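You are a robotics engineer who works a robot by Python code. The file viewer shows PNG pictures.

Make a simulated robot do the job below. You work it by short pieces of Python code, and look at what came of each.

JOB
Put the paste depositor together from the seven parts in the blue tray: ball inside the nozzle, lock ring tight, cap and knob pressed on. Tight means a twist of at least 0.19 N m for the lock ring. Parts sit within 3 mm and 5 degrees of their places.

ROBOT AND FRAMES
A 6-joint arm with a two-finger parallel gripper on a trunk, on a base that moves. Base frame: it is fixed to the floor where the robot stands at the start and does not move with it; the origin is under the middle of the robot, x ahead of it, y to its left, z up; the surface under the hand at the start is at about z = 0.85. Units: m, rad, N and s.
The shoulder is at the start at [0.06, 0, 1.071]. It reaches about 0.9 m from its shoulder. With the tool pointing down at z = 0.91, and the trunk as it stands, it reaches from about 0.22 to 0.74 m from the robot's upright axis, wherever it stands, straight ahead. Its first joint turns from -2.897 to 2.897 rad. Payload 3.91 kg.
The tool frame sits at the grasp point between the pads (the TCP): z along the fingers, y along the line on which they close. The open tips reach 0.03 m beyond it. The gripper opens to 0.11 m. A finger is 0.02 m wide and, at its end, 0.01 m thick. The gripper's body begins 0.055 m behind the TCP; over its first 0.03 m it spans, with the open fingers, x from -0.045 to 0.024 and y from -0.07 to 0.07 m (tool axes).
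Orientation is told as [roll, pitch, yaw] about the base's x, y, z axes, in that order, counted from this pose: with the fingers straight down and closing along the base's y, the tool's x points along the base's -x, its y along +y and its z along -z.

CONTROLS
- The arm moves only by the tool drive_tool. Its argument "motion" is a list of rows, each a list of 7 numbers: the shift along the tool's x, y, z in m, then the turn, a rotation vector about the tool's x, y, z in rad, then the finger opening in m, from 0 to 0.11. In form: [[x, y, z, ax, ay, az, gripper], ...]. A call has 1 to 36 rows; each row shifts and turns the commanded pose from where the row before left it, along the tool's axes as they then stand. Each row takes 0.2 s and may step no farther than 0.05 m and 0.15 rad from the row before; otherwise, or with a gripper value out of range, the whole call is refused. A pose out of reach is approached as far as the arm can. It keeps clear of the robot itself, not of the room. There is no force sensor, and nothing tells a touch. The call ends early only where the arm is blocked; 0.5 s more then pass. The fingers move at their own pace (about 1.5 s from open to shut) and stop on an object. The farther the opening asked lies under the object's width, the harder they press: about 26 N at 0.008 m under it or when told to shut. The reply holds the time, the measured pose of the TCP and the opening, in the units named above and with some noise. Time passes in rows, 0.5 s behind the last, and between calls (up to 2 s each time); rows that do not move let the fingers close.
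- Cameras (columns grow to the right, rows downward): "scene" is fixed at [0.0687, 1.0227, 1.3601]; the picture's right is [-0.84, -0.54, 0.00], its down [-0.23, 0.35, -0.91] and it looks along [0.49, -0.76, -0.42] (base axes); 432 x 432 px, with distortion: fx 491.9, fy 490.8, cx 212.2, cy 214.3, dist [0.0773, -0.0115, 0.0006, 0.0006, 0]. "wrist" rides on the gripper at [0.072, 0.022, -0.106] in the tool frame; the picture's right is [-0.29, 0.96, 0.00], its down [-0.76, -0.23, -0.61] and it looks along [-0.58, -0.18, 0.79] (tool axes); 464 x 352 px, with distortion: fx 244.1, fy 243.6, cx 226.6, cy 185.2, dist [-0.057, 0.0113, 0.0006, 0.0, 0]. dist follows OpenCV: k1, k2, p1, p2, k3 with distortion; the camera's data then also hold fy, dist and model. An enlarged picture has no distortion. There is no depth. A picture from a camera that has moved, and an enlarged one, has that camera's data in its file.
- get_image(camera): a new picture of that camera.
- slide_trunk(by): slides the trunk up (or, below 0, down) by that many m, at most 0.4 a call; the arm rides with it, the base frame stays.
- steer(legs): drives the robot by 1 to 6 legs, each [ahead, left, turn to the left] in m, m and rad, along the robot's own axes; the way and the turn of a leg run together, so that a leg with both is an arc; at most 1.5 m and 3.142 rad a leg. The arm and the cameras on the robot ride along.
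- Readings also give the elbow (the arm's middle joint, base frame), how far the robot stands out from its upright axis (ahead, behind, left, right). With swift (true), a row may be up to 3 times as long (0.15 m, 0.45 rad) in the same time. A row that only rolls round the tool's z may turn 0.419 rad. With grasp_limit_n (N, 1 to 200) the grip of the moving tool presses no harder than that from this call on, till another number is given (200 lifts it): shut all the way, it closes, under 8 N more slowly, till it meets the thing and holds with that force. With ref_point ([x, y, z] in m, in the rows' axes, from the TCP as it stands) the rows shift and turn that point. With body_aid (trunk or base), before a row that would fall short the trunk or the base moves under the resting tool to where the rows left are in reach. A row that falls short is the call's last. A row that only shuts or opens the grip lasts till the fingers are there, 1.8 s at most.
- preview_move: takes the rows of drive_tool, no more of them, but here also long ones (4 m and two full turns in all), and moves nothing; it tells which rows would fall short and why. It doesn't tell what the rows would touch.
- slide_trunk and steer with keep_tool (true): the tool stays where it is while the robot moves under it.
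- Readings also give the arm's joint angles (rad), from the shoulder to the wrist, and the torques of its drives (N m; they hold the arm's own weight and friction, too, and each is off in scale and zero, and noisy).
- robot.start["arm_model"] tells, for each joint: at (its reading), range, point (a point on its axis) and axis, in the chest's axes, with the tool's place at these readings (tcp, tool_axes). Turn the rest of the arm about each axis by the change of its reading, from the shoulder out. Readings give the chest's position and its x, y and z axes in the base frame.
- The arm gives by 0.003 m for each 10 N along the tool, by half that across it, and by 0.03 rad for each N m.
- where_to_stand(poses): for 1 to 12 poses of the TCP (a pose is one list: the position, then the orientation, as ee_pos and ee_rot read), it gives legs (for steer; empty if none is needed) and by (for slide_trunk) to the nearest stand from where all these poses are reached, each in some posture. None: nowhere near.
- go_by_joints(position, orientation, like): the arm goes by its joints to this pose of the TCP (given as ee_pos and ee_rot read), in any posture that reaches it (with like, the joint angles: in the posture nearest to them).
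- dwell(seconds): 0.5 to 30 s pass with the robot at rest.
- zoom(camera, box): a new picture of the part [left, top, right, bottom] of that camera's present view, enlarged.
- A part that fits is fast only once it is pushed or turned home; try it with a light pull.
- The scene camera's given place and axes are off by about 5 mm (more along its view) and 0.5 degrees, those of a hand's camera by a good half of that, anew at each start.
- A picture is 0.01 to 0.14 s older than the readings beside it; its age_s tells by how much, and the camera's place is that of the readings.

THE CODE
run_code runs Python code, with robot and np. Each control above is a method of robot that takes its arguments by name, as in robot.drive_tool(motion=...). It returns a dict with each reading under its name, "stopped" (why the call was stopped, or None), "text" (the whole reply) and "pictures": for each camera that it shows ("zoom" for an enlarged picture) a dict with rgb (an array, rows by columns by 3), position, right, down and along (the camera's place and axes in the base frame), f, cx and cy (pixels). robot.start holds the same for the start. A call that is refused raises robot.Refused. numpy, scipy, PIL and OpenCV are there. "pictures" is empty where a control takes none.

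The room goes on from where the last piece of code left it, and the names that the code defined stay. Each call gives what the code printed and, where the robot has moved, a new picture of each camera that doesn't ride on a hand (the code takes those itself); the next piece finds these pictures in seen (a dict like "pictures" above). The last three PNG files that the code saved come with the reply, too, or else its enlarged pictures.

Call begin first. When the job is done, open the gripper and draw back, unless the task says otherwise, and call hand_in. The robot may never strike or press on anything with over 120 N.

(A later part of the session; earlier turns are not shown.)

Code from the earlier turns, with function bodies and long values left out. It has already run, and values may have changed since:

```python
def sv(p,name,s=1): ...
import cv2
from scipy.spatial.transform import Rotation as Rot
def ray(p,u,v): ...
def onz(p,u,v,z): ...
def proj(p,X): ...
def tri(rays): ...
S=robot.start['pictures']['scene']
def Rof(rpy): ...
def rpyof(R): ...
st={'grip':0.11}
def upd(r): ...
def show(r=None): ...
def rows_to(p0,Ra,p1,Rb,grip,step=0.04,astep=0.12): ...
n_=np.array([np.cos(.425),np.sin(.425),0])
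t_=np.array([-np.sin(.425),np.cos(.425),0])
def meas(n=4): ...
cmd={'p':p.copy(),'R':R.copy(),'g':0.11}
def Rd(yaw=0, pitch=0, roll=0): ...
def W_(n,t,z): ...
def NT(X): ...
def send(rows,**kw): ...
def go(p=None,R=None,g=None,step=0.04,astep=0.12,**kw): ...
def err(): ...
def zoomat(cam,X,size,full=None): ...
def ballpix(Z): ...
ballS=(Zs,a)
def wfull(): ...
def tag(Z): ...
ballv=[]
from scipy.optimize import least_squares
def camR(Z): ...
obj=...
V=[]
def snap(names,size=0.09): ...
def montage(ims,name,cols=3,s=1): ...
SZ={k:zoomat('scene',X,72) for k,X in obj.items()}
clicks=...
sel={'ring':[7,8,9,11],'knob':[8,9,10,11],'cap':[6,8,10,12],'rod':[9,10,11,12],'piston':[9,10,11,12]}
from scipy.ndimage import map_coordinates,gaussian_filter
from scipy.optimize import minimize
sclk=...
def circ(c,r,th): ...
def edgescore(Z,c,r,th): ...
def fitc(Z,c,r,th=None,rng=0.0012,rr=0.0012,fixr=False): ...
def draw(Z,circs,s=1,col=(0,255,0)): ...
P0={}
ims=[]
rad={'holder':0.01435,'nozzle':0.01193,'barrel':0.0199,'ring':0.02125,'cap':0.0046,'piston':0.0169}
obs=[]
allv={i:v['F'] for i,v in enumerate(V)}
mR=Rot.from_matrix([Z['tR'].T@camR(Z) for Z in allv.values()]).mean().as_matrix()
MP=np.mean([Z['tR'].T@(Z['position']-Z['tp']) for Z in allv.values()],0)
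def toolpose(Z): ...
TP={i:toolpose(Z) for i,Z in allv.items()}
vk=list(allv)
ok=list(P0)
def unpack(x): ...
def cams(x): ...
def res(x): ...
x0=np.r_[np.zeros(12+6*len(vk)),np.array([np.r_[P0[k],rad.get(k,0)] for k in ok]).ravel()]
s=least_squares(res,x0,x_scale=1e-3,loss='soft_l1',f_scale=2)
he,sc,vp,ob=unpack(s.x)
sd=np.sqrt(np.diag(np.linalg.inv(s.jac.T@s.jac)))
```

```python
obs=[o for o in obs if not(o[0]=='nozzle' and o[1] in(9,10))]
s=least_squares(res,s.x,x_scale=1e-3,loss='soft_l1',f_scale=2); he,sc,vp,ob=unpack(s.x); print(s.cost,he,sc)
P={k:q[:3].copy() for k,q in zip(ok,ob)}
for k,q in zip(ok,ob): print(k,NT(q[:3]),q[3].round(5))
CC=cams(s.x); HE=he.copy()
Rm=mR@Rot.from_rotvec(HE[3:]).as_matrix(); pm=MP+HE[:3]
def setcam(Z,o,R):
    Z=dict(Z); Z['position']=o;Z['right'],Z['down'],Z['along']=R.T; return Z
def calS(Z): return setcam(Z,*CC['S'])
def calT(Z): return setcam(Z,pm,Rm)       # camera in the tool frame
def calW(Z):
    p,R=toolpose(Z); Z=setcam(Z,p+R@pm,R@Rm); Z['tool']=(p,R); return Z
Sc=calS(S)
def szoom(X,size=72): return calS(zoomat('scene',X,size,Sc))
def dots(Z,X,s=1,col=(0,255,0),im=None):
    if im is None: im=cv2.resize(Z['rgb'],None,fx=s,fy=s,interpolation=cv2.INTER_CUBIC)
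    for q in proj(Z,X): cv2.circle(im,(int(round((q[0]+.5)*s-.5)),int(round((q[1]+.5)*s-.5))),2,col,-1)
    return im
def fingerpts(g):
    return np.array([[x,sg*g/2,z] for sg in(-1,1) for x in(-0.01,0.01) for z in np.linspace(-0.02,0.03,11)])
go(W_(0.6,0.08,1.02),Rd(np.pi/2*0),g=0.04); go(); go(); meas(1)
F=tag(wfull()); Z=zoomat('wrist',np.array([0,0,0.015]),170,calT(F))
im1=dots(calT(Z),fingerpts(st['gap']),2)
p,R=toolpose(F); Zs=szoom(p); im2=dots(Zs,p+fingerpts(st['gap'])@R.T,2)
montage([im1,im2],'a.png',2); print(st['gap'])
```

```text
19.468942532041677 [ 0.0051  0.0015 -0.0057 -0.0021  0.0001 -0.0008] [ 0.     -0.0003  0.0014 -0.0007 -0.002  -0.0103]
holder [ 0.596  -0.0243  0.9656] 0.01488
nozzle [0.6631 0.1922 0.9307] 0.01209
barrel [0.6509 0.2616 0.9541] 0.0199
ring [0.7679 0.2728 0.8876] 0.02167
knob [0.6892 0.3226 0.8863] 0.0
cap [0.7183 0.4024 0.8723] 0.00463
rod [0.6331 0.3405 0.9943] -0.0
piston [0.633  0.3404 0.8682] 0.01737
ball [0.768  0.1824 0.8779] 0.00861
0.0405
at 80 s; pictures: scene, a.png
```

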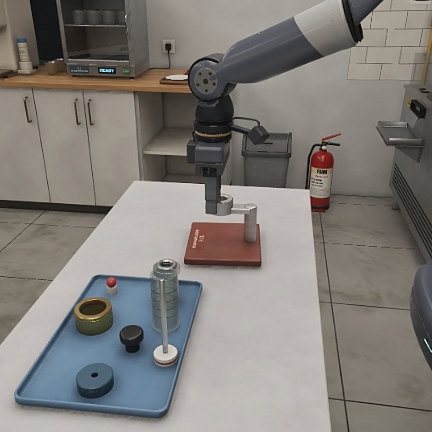

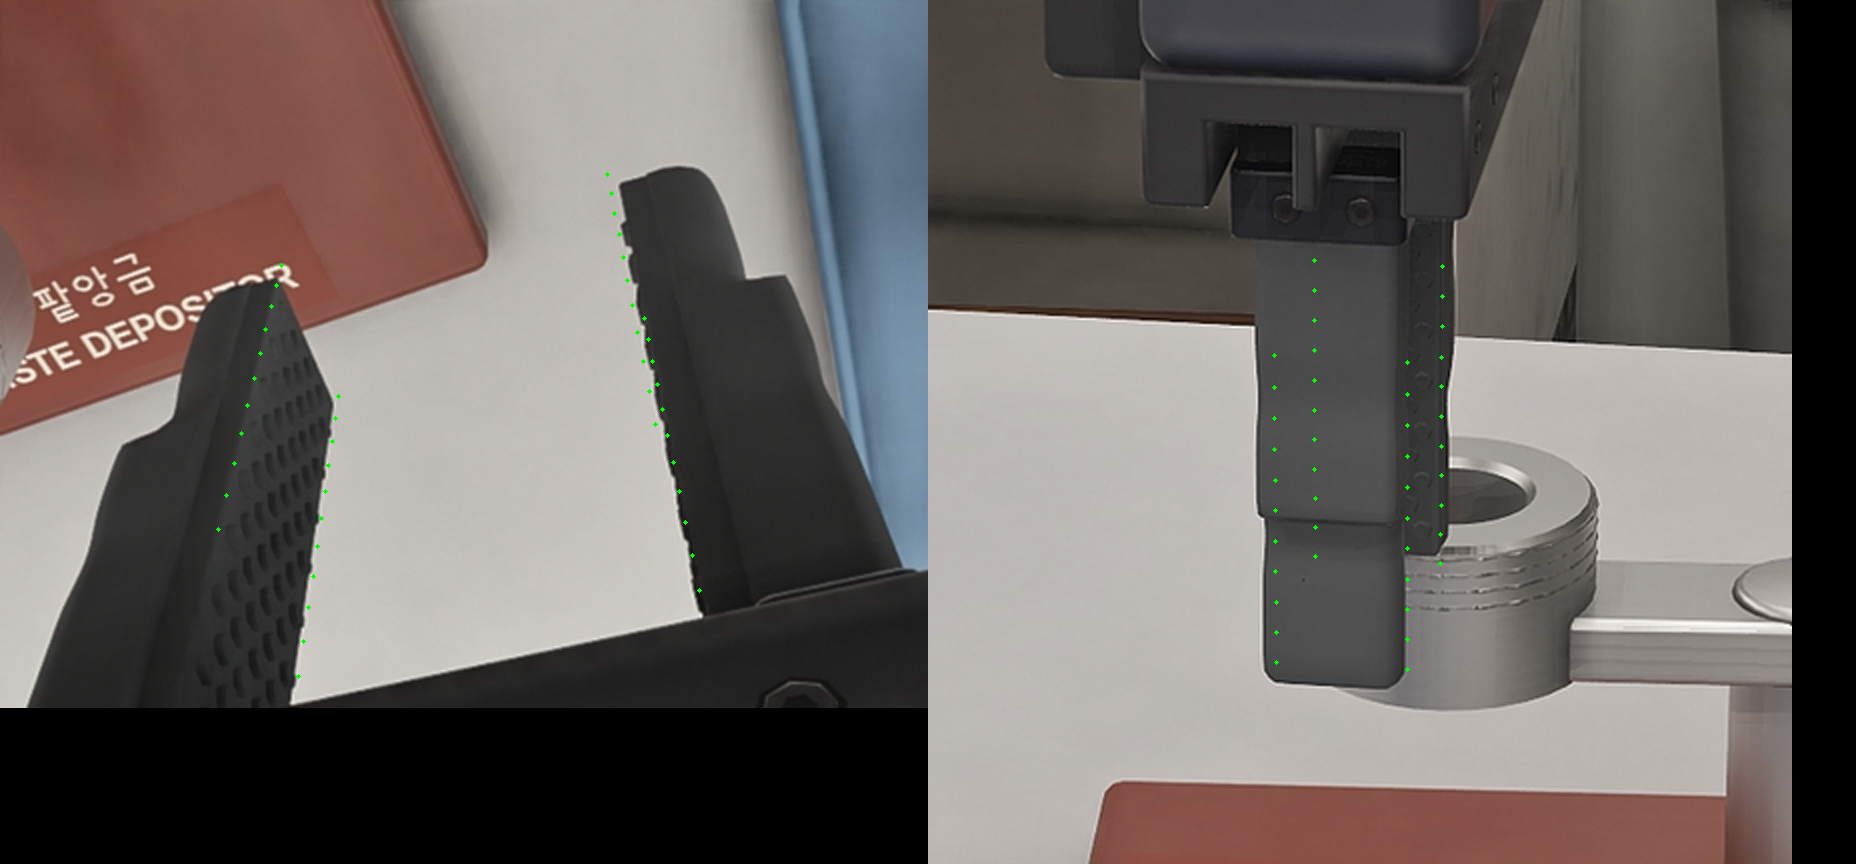

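```python
def C_(k,z,r,col=(0,255,0)): return (np.r_[P[k][:2],z],r,col)
def axz(Z,xy,u,v,r,front=True):
    # height at which the ray through (u,v) meets the cylinder of radius r about xy
    o,d=ray(Z,u,v); q=o[:2]-np.array(xy[:2]); a=d[:2]@d[:2];b=2*q@d[:2];c=q@q-r*r; D=max(b*b-4*a*c,0)
    s_=(-b-(1 if front else -1)*np.sqrt(D))/(2*a); return (o+s_*d)[2]
def axr(Z,xy,u,v):
    o,d=ray(Z,u,v); q=np.array(xy[:2])-o[:2]; e=d[:2]/np.linalg.norm(d[:2]); return e[0]*q[1]-e[1]*q[0]
go(W_(0.55,0.10,1.12),g=0.07)
Y=(255,255,0);M=(255,0,255)
G={'holder':[C_('holder',0.9656-0.0015,0.026),C_('holder',0.9356,0.026,M)],
'nozzle':[C_('nozzle',0.9307,0.0155),C_('nozzle',0.9237,0.023,Y),C_('nozzle',0.9157,0.023,M)],
'barrel':[C_('barrel',0.9541,0.0205),C_('barrel',0.858,0.023,Y),C_('barrel',0.853,0.023,M)],
'ring':[C_('ring',0.8861,0.030),C_('ring',0.853,0.030,M)],
'knob':[C_('knob',0.8833,0.017),C_('knob',0.853,0.0105,M)],
'cap':[C_('cap',0.8708,0.0245),C_('cap',0.853,0.0245,M)],
'piston':[C_('piston',0.853,0.0174,M),C_('piston',0.8682,0.004)]}
ZZ={k:szoom(np.r_[P[k][:2],{'holder':0.95,'barrel':0.905,'nozzle':0.91}.get(k,0.87)],84 if k=='barrel' else 60) for k in G}
montage([draw(ZZ[k],G[k],2) for k in ['holder','nozzle','barrel','ring']],'a.png',2)
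montage([draw(ZZ[k],G[k],2) for k in ['knob','cap','piston']],'b.png',2)
```

```text
at 81 s; pictures: scene, a.png, b.png
```

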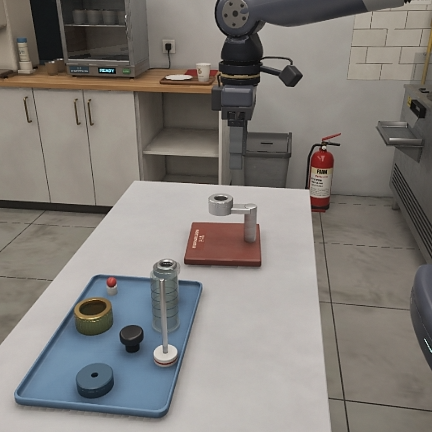

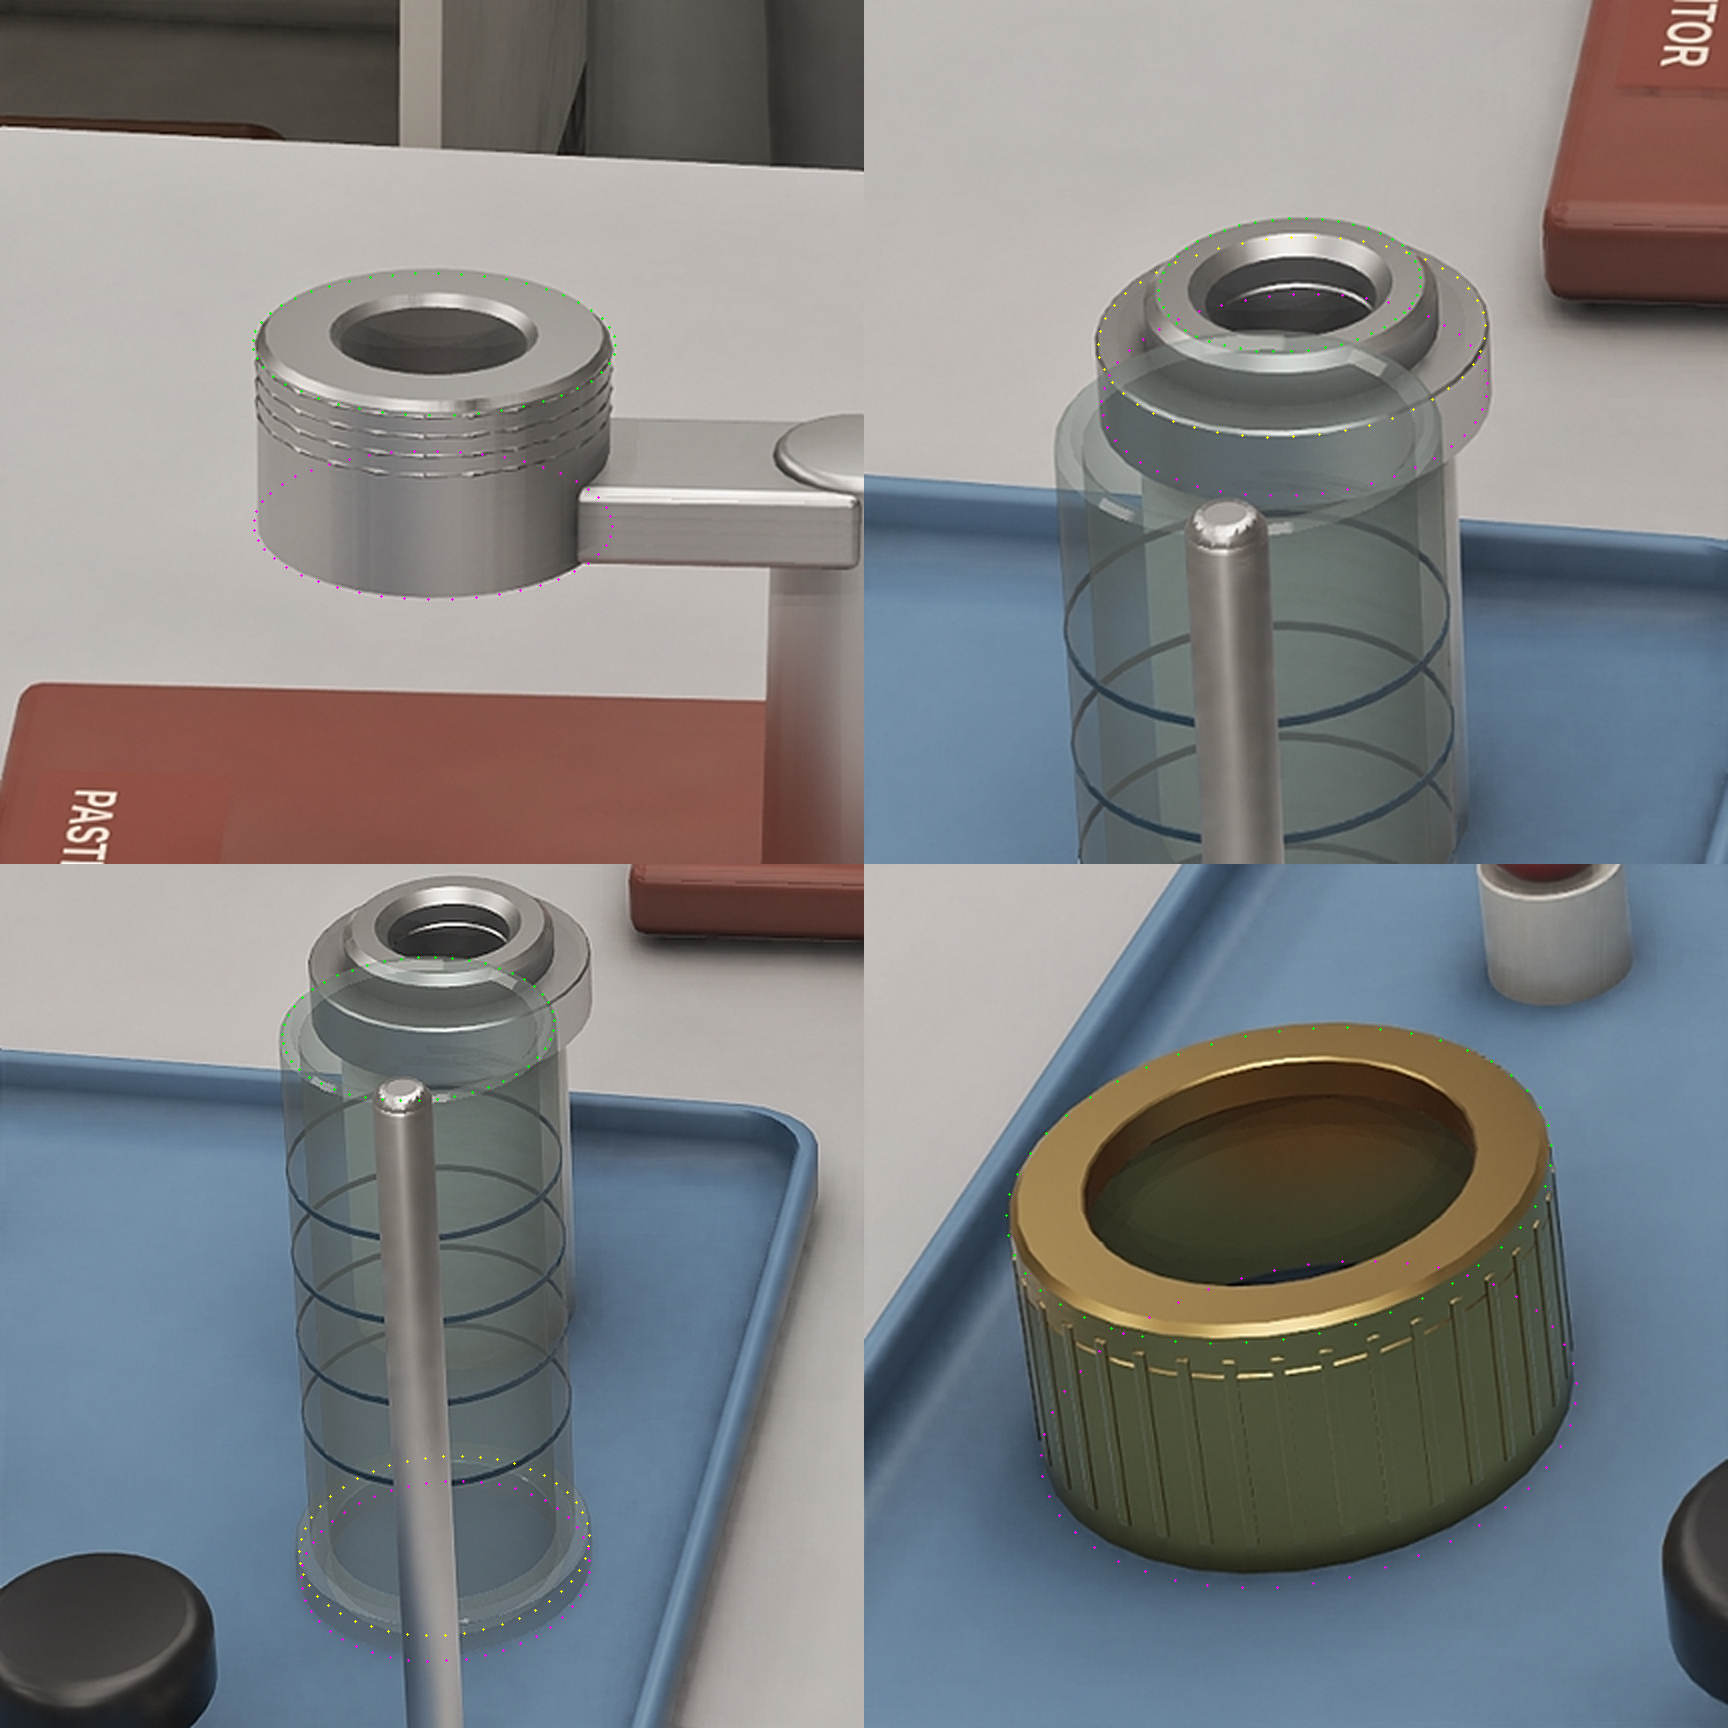

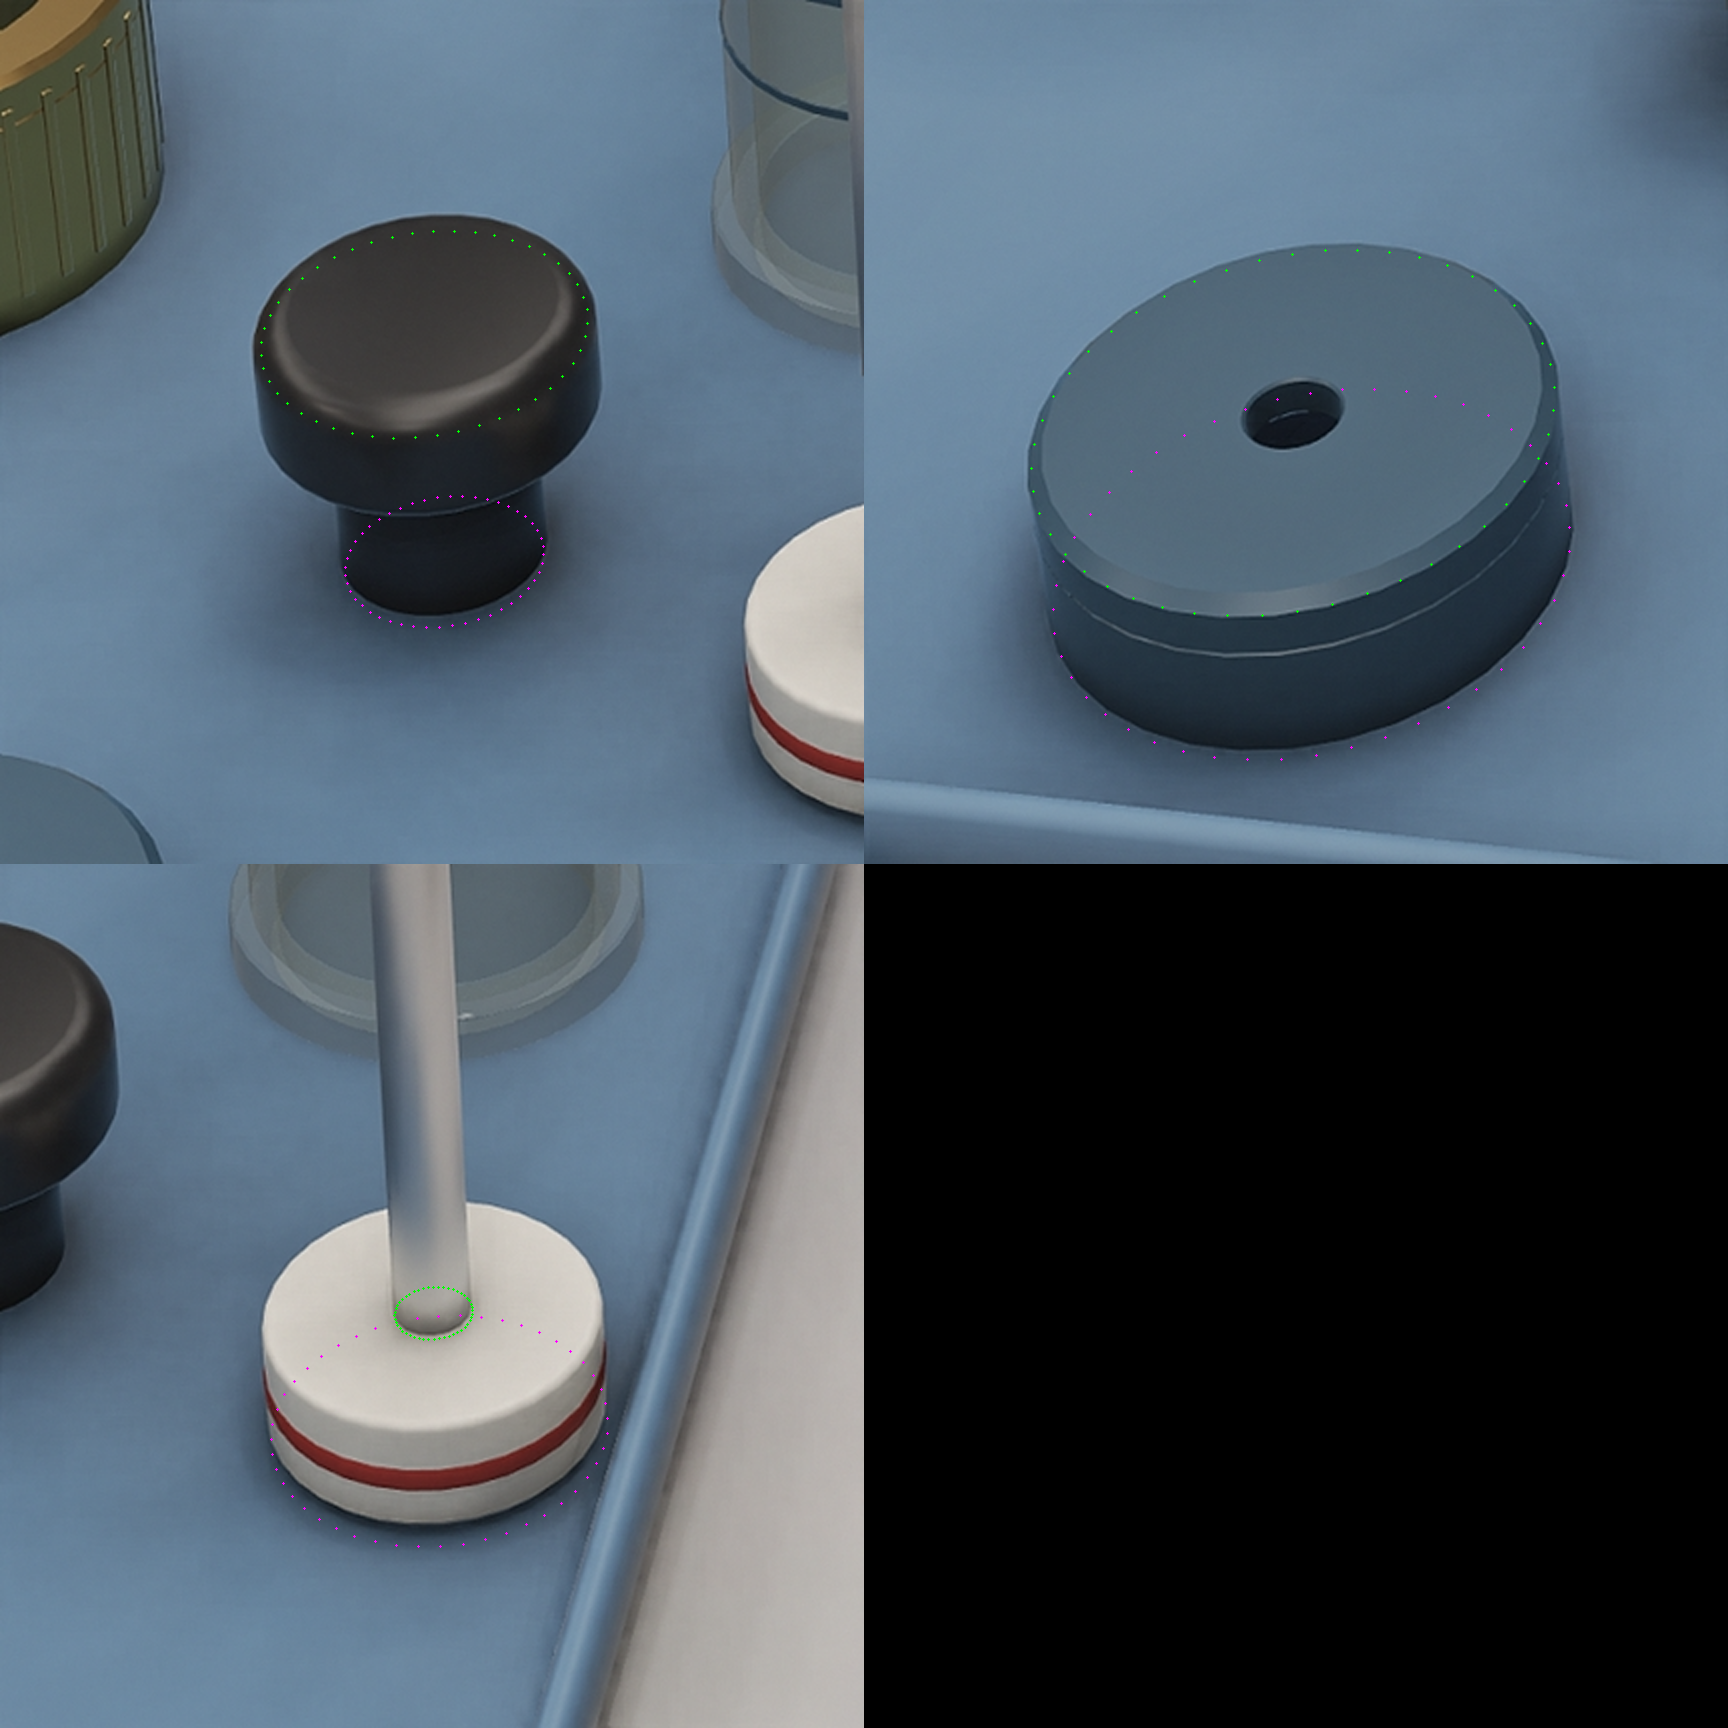

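```python
def pose():
    meas(1); F=tag(wfull()); Fc=calW(F); st['F']=F; st['Fc']=Fc; st['tp'],st['tR']=Fc['tool']; return Fc['tool']
def wzoom(X,size=0.07):
    Fc=st['Fc']; d=(X-Fc['position'])@Fc['along']
    Z=zoomat('wrist',X,min(440,max(78,size*1.32*244/d)),Fc)
    return setcam(Z,Fc['position'],np.c_[Fc['right'],Fc['down'],Fc['along']])
def rerr(Rt): return Rot.from_matrix(st['tR']@Rt.T).as_rotvec()
def rep(Rt=None):
    Rt=cmd['R'] if Rt is None else Rt
    print('tool',NT(st['tp']),'-cmd mm',(NT(st['tp'])-NT(cmd['p']))*1000,'rot mrad',NT(rerr(Rt))*1000,'gap',round(st['gap'],4),'tau',st['r']['joint torques'])
def servo(p,R,it=2,tol=0.0007,**kw):
    go(p-st.get('off',0),R,**kw)
    for i in range(it):
        pose(); e=st['tp']-p; er=rerr(R)
        if np.linalg.norm(e)<tol and np.linalg.norm(er)<0.003: return
        go(cmd['p']-0.8*e,Rot.from_rotvec(-0.7*er).as_matrix()@cmd['R'])
    pose()
def look(c,r,size=0.07,fixr=True,rng=0.0015,th=None):
    Z=wzoom(c,size); X,rr,sc_=fitc(Z,c,r,fixr=fixr,rng=rng,th=th); st['Z']=Z
    return X,rr,sc_,Z
st['off']=np.array([0.0015,-0.0008,0])
Rn=Rd(np.pi/2)
go(np.r_[P['nozzle'][:2],1.08],Rn,g=0.066)
servo(np.r_[P['nozzle'][:2],0.985],Rn); rep(Rn)
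X,r_,sc_,Z=look(P['nozzle'],0.0121); print(NT(X),(NT(X)-NT(st['tp']))*1000,sc_)
montage([draw(Z,[(X,r_)],2),cv2.resize(szoom(P['nozzle']+[0,0,0.02],100)['rgb'],None,fx=2,fy=2)],'a.png',2)
```

```text
tool [0.6627 0.1912 0.9848] -cmd mm [ 0.9727 -1.2447 -1.0457] rot mrad [ 6.2141 -4.3291 -0.0344] gap 0.0658 tau [-0.19, -17.29, -0.49, -7.51, 0.02, 0.05, 0.22]
[0.6629 0.1924 0.9307] [  0.2394   1.1984 -54.0846] 10.68609018945649
at 89 s; pictures: scene, a.png
```

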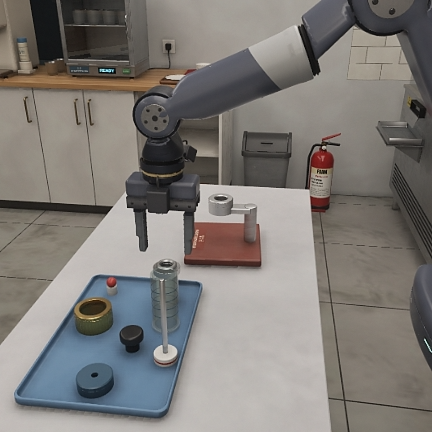

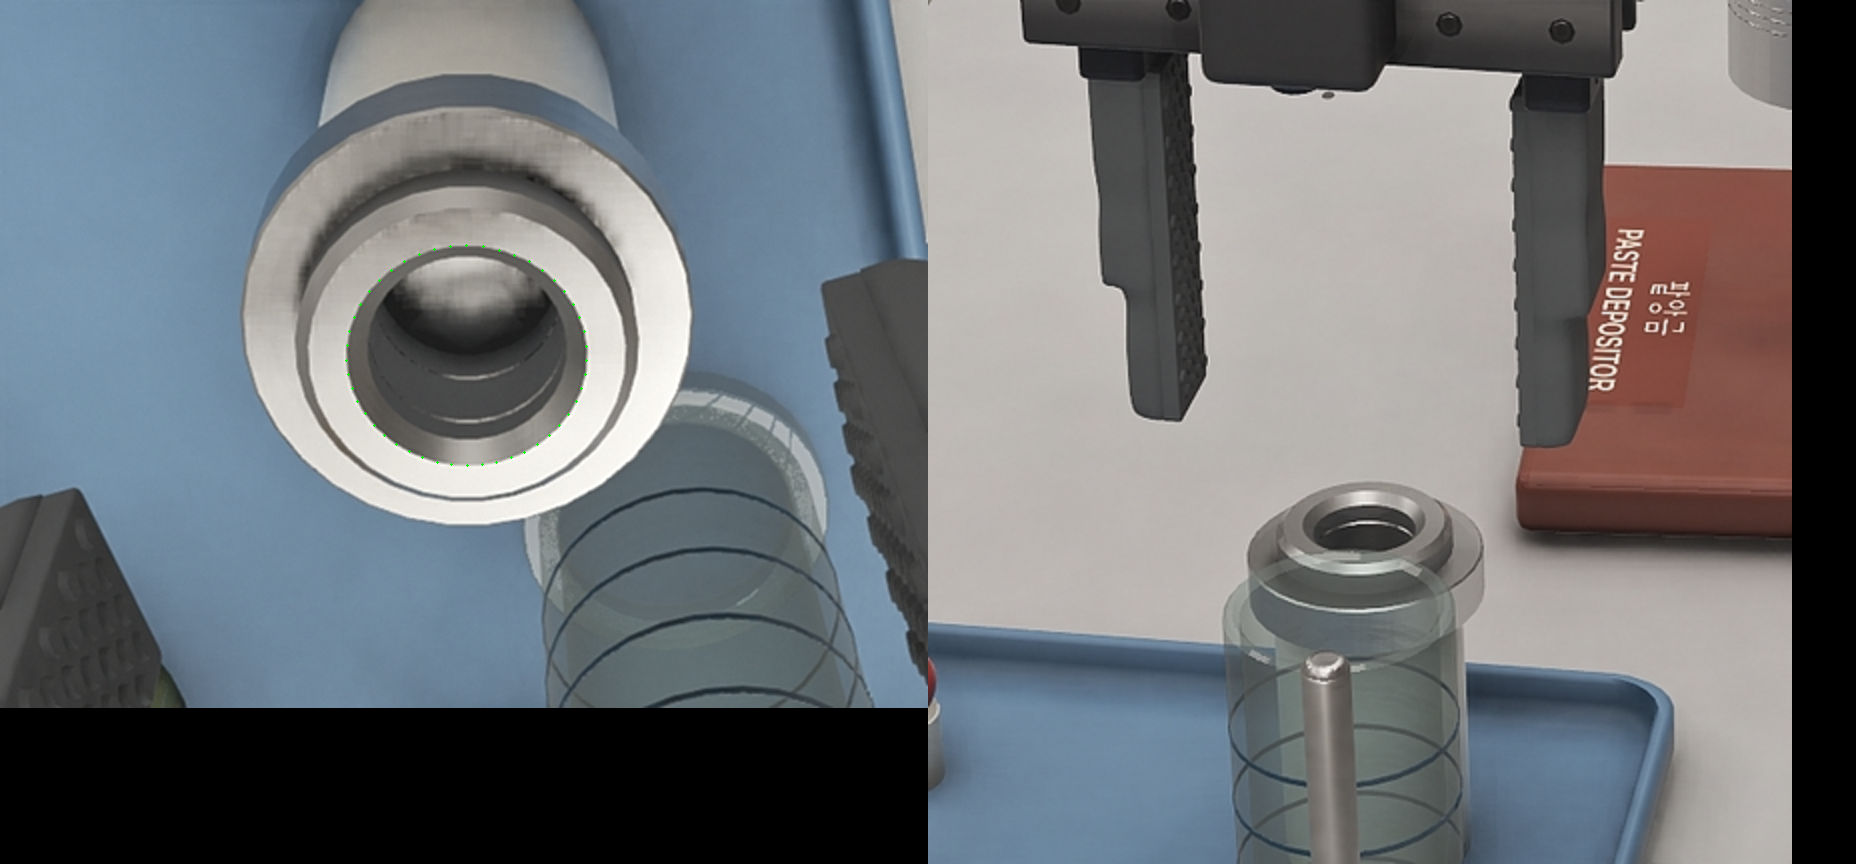

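```python
print('cmdR err',NT(Rot.from_matrix(cmd['R']@Rn.T).as_rotvec())*1000)
def servo(p,R,it=2,tol=0.0007,v=True,first=True,**kw):
    if first: go(p-st.get('off',0),R,**kw)
    for i in range(it+1):
        pose(); e=st['tp']-p; er=rerr(R)
        if v: print(' it',i,'err mm',NT(e)*1000,'mrad',NT(er)*1000,'| cmd off',NT(cmd['p']-p)*1000,NT(Rot.from_matrix(cmd['R']@R.T).as_rotvec())*1000)
        if i==it or (np.linalg.norm(e)<tol and np.linalg.norm(er)<0.003): return
        go(cmd['p']-0.7*e,Rot.from_rotvec(-0.6*er).as_matrix()@cmd['R'])
tgt=np.r_[P['nozzle'][:2],0.9455]
servo(tgt,Rn,it=3,step=0.015)
X,r_,sc_,Z=look(P['nozzle'],0.0121,0.08); print(NT(X),(NT(X)-NT(st['tp']))*1000,sc_)
montage([draw(Z,[(X,r_)],2),cv2.resize(szoom(P['nozzle'],72)['rgb'],None,fx=2,fy=2)],'a.png',2)
```

```text
cmdR err [ 4.8873 -2.7741  0.1504]
 it 0 err mm [ 0.5597 -1.6547 -1.9568] mrad [ 0.1062 -0.2    -0.3192] | cmd off [-1.0367  1.3473  0.    ] [-0.  0.  0.]
 it 1 err mm [ 0.0157  1.5072 -0.3331] mrad [-0.2122  1.1348 -0.542 ] | cmd off [-1.4285  2.5056  1.3697] [-0.0637  0.12    0.1915]
 it 2 err mm [-0.4096 -0.7753 -0.1603] mrad [-0.1442 -0.683  -1.0037] | cmd off [-1.4395  1.4506  1.6029] [ 0.0635 -0.5609  0.5167]
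 it 3 err mm [-0.0068 -1.145  -0.3179] mrad [ 0.0303  0.5563 -0.5521] | cmd off [-1.1527  1.9933  1.7151] [ 0.1503 -0.1511  1.1189]
[0.6628 0.1918 0.9307] [ -0.2672   0.7531 -14.4572] 8.80401139780691
at 93 s; pictures: scene, a.png
```

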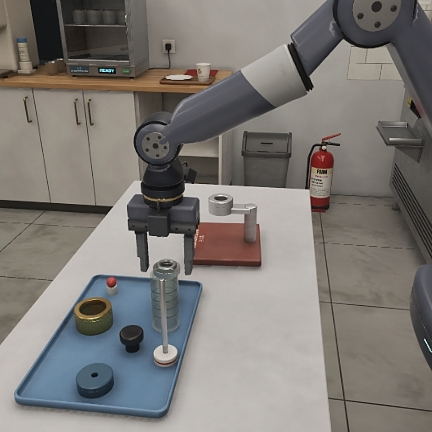

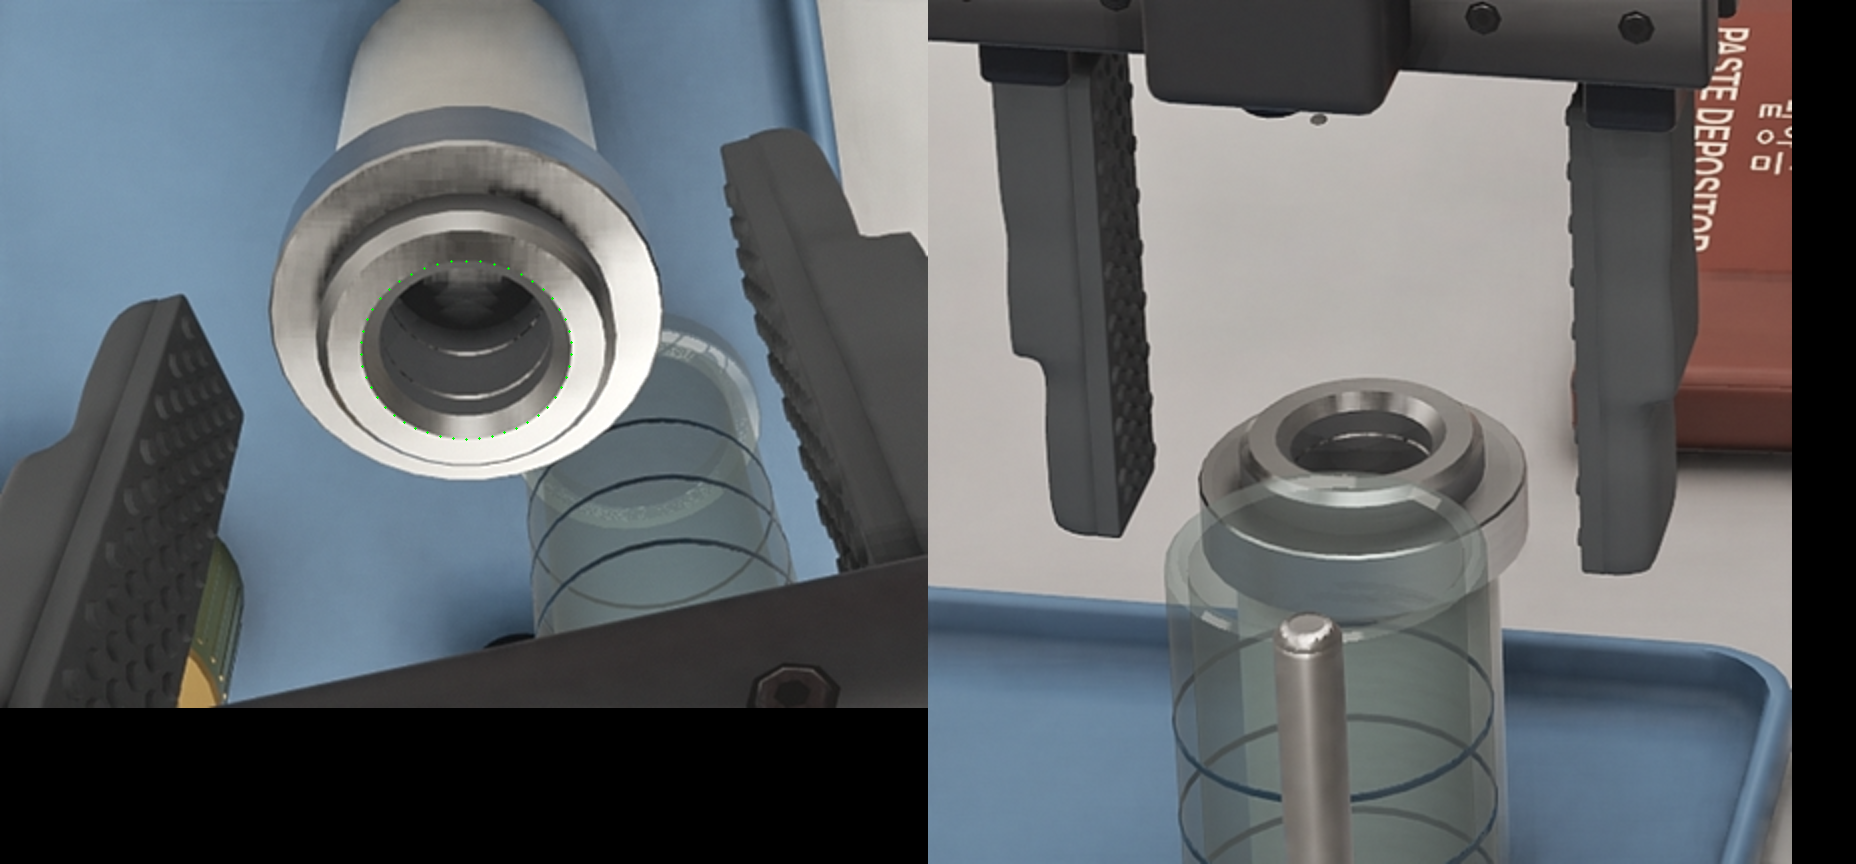

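```python
def grip(g,n=2,**kw):
    send([[0,0,0,0,0,0,g]]*n,**kw); return st['r']['finger_gap']
def up(dz,step=0.01,**kw): return go(cmd['p']+[0,0,dz],step=step,**kw)
print(grip(0.052),grip(0.036,4)); pose(); rep(Rn)
X,r_,sc_,Z=look(P['nozzle'],0.0121,0.08); print(NT(X),(NT(X)-NT(st['tp']))*1000,sc_)
up(0.02,0.005); pose(); rep(Rn)
a=szoom(P['nozzle'],90)
up(0.07,0.01); pose(); rep(Rn)
b=szoom(st['tp']-[0,0,0.05],90)
montage([a['rgb'],b['rgb']],'a.png',2,2)
```

```text
0.0516 0.0468
tool [0.6637 0.1915 0.9454] -cmd mm [ 1.7412 -2.7428 -1.832 ] rot mrad [-2.2959  1.9844 -0.4846] gap 0.0468 tau [-0.46, -17.55, -0.93, -7.25, 0.12, 0.03, 0.16]
[0.6634 0.1922 0.9307] [ -0.3224   0.7492 -14.6583] 8.559415186350293
tool [0.6637 0.1905 0.9656] -cmd mm [ 1.724  -3.6706 -1.661 ] rot mrad [-0.2646  2.1204 -0.9669] gap 0.0468 tau [0.25, -18.49, -0.3, -7.9, -0.08, 0.04, 0.18]
tool [0.663  0.1925 1.0356] -cmd mm [ 1.091  -1.7179 -1.635 ] rot mrad [-0.8977  2.2399 -1.2397] gap 0.0468 tau [-0.08, -17.88, -0.73, -8.52, 0.08, 0.03, 0.23]
at 100 s; pictures: scene, a.png
```

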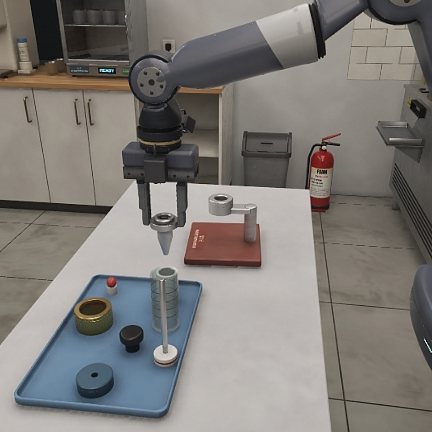

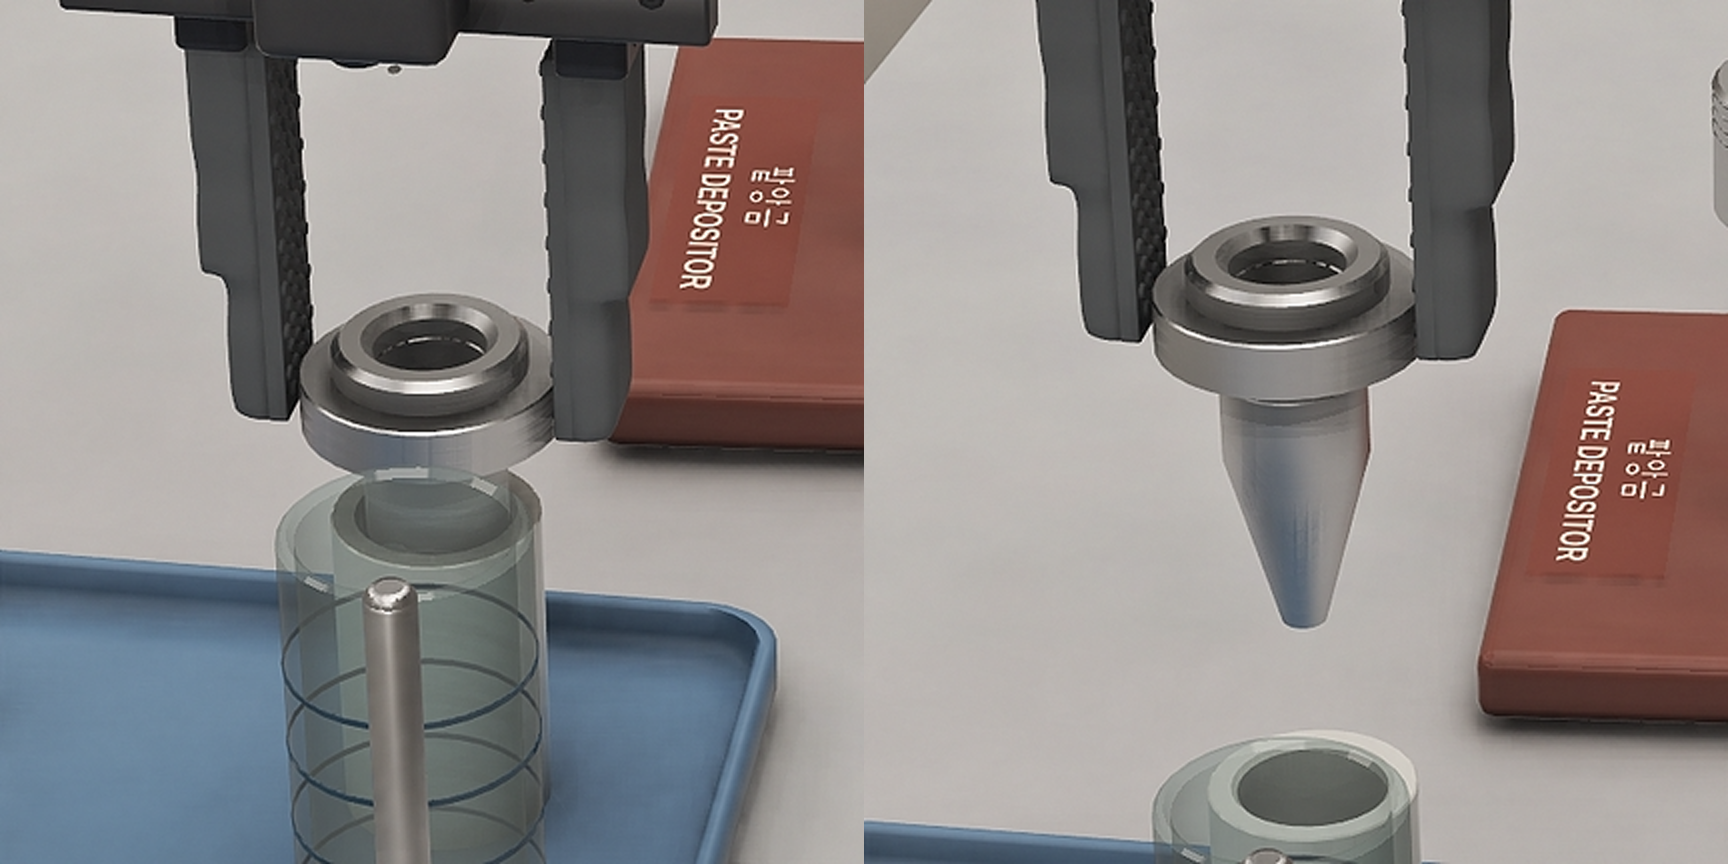

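```python
H=P['holder'].copy()
def at(z,dn=0,dt=0): return np.r_[H[:2],z]+dn*n_+dt*t_
up(0.05,0.025)
R_=Rd(0)
st['off']=W_(0.0012,-0.0015,-0.001)
go(at(1.085),R_,step=0.025)
servo(at(1.06),R_,it=1,step=0.01)
# nozzle in the hand
c=st['tp']+st['tR']@np.array([0,0,0.0147]); X,r_,sc_,Z=look(c,0.0121,0.09); print('in hand',(NT(X)-NT(st['tp']))*1000,sc_)
Zs=szoom(at(0.985),72)
montage([draw(Z,[(X,r_),(H,0.0149,Y),(H,0.0241,Y)],2),draw(Zs,[(X,r_),(H,0.0149,Y),(X-[0,0,0.072],0.004,M)],2)],'a.png',2)
```

```text
it 0 err mm [-0.8074 -1.8338 -0.8886] mrad [-1.9734  1.3411  0.2646] | cmd off [-1.2  1.5  1. ] [-0. -0.  0.]
 it 1 err mm [ 1.1775  0.0416 -0.9817] mrad [-1.0561  2.2588  0.3388] | cmd off [-0.6348  2.7837  1.622 ] [ 1.1841 -0.8047 -0.1588]
in hand [  0.7105   0.2261 -14.7   ] 5.697826558873059
at 108 s; pictures: scene, a.png
```

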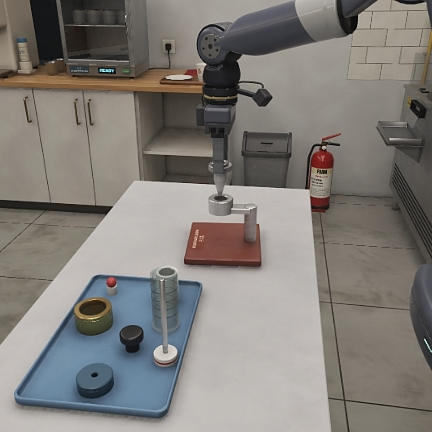

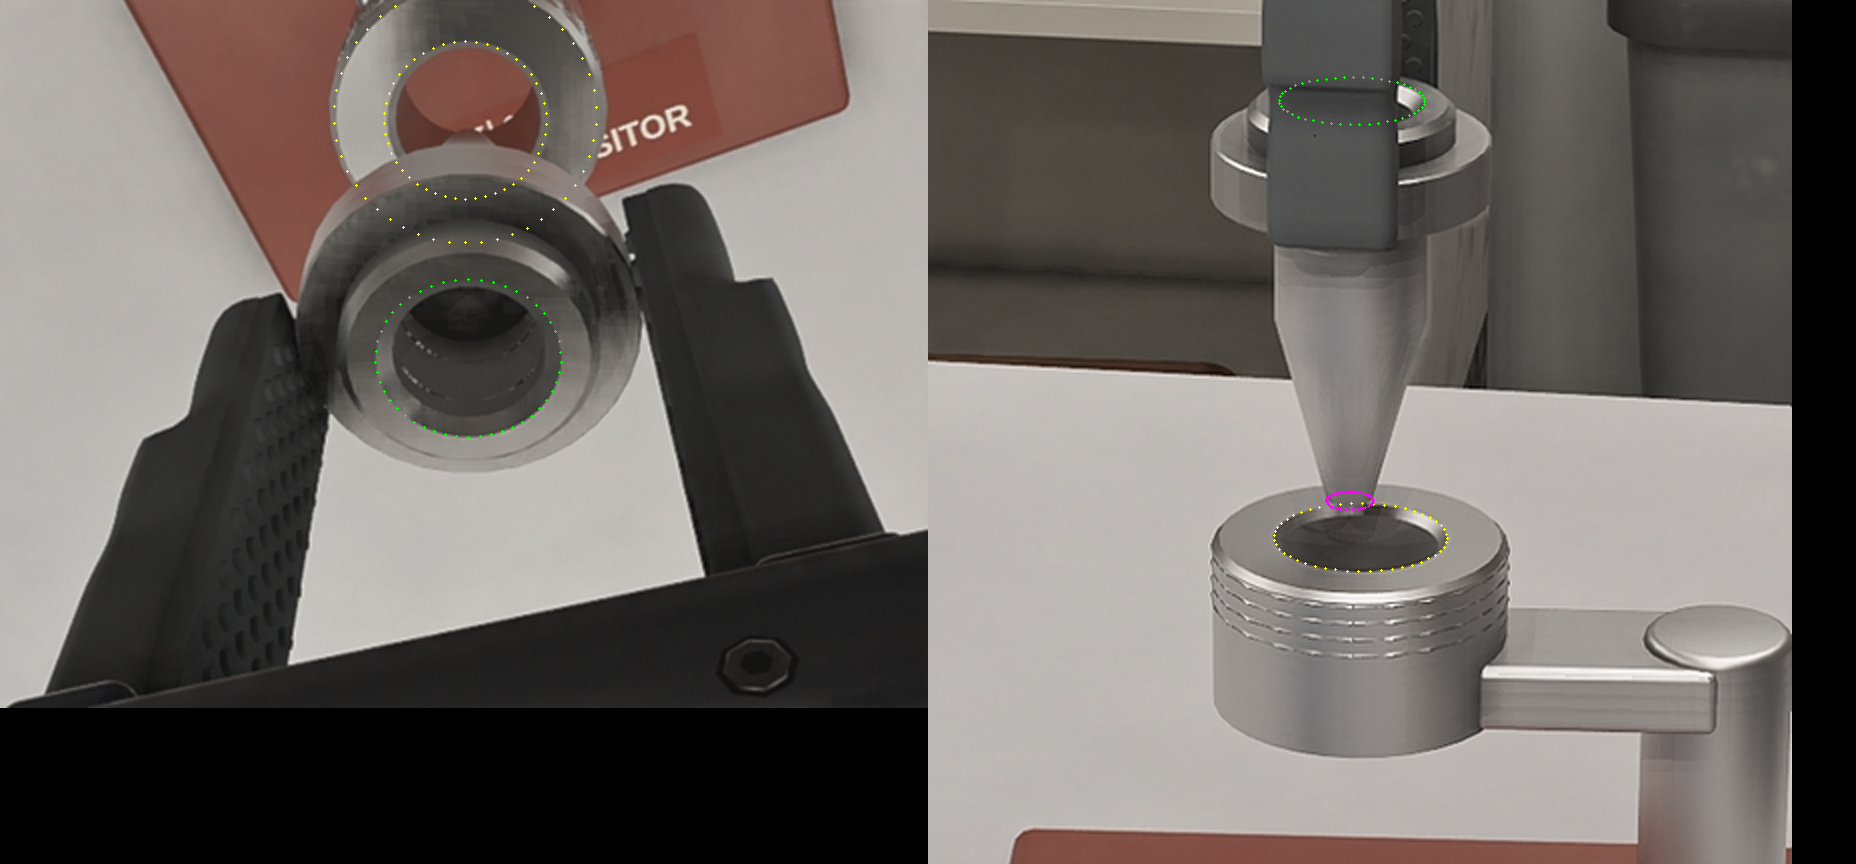

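```python
go(cmd['p']+W_(-0.0016,-0.0003,0)+[0,0,-0.038],step=0.008)
pose(); rep(R_)
c=st['tp']+st['tR']@np.array([0,0,0.0147]); X,r_,sc_,Z=look(c,0.0121,0.09); print('nozzle-H',(NT(X)-NT(H))*1000,sc_)
Zs=szoom(at(0.975),60)
montage([draw(Z,[(X,r_),(H,0.0149,Y),(H,0.0241,Y)],2),draw(Zs,[(X,r_),(H,0.0149,Y)],2)],'a.png',2)
```

```text
tool [ 0.5953 -0.0239  1.0201] -cmd mm [ 1.5009 -2.0958 -3.4945] rot mrad [-1.7463  2.2181  0.6035] gap 0.0468 tau [0.34, -17.06, -0.64, -8.35, 0.03, 0.12, 0.23]
nozzle-H [-0.021   0.6106 39.8674] 6.011410934560236
at 109 s; pictures: scene, a.png
```

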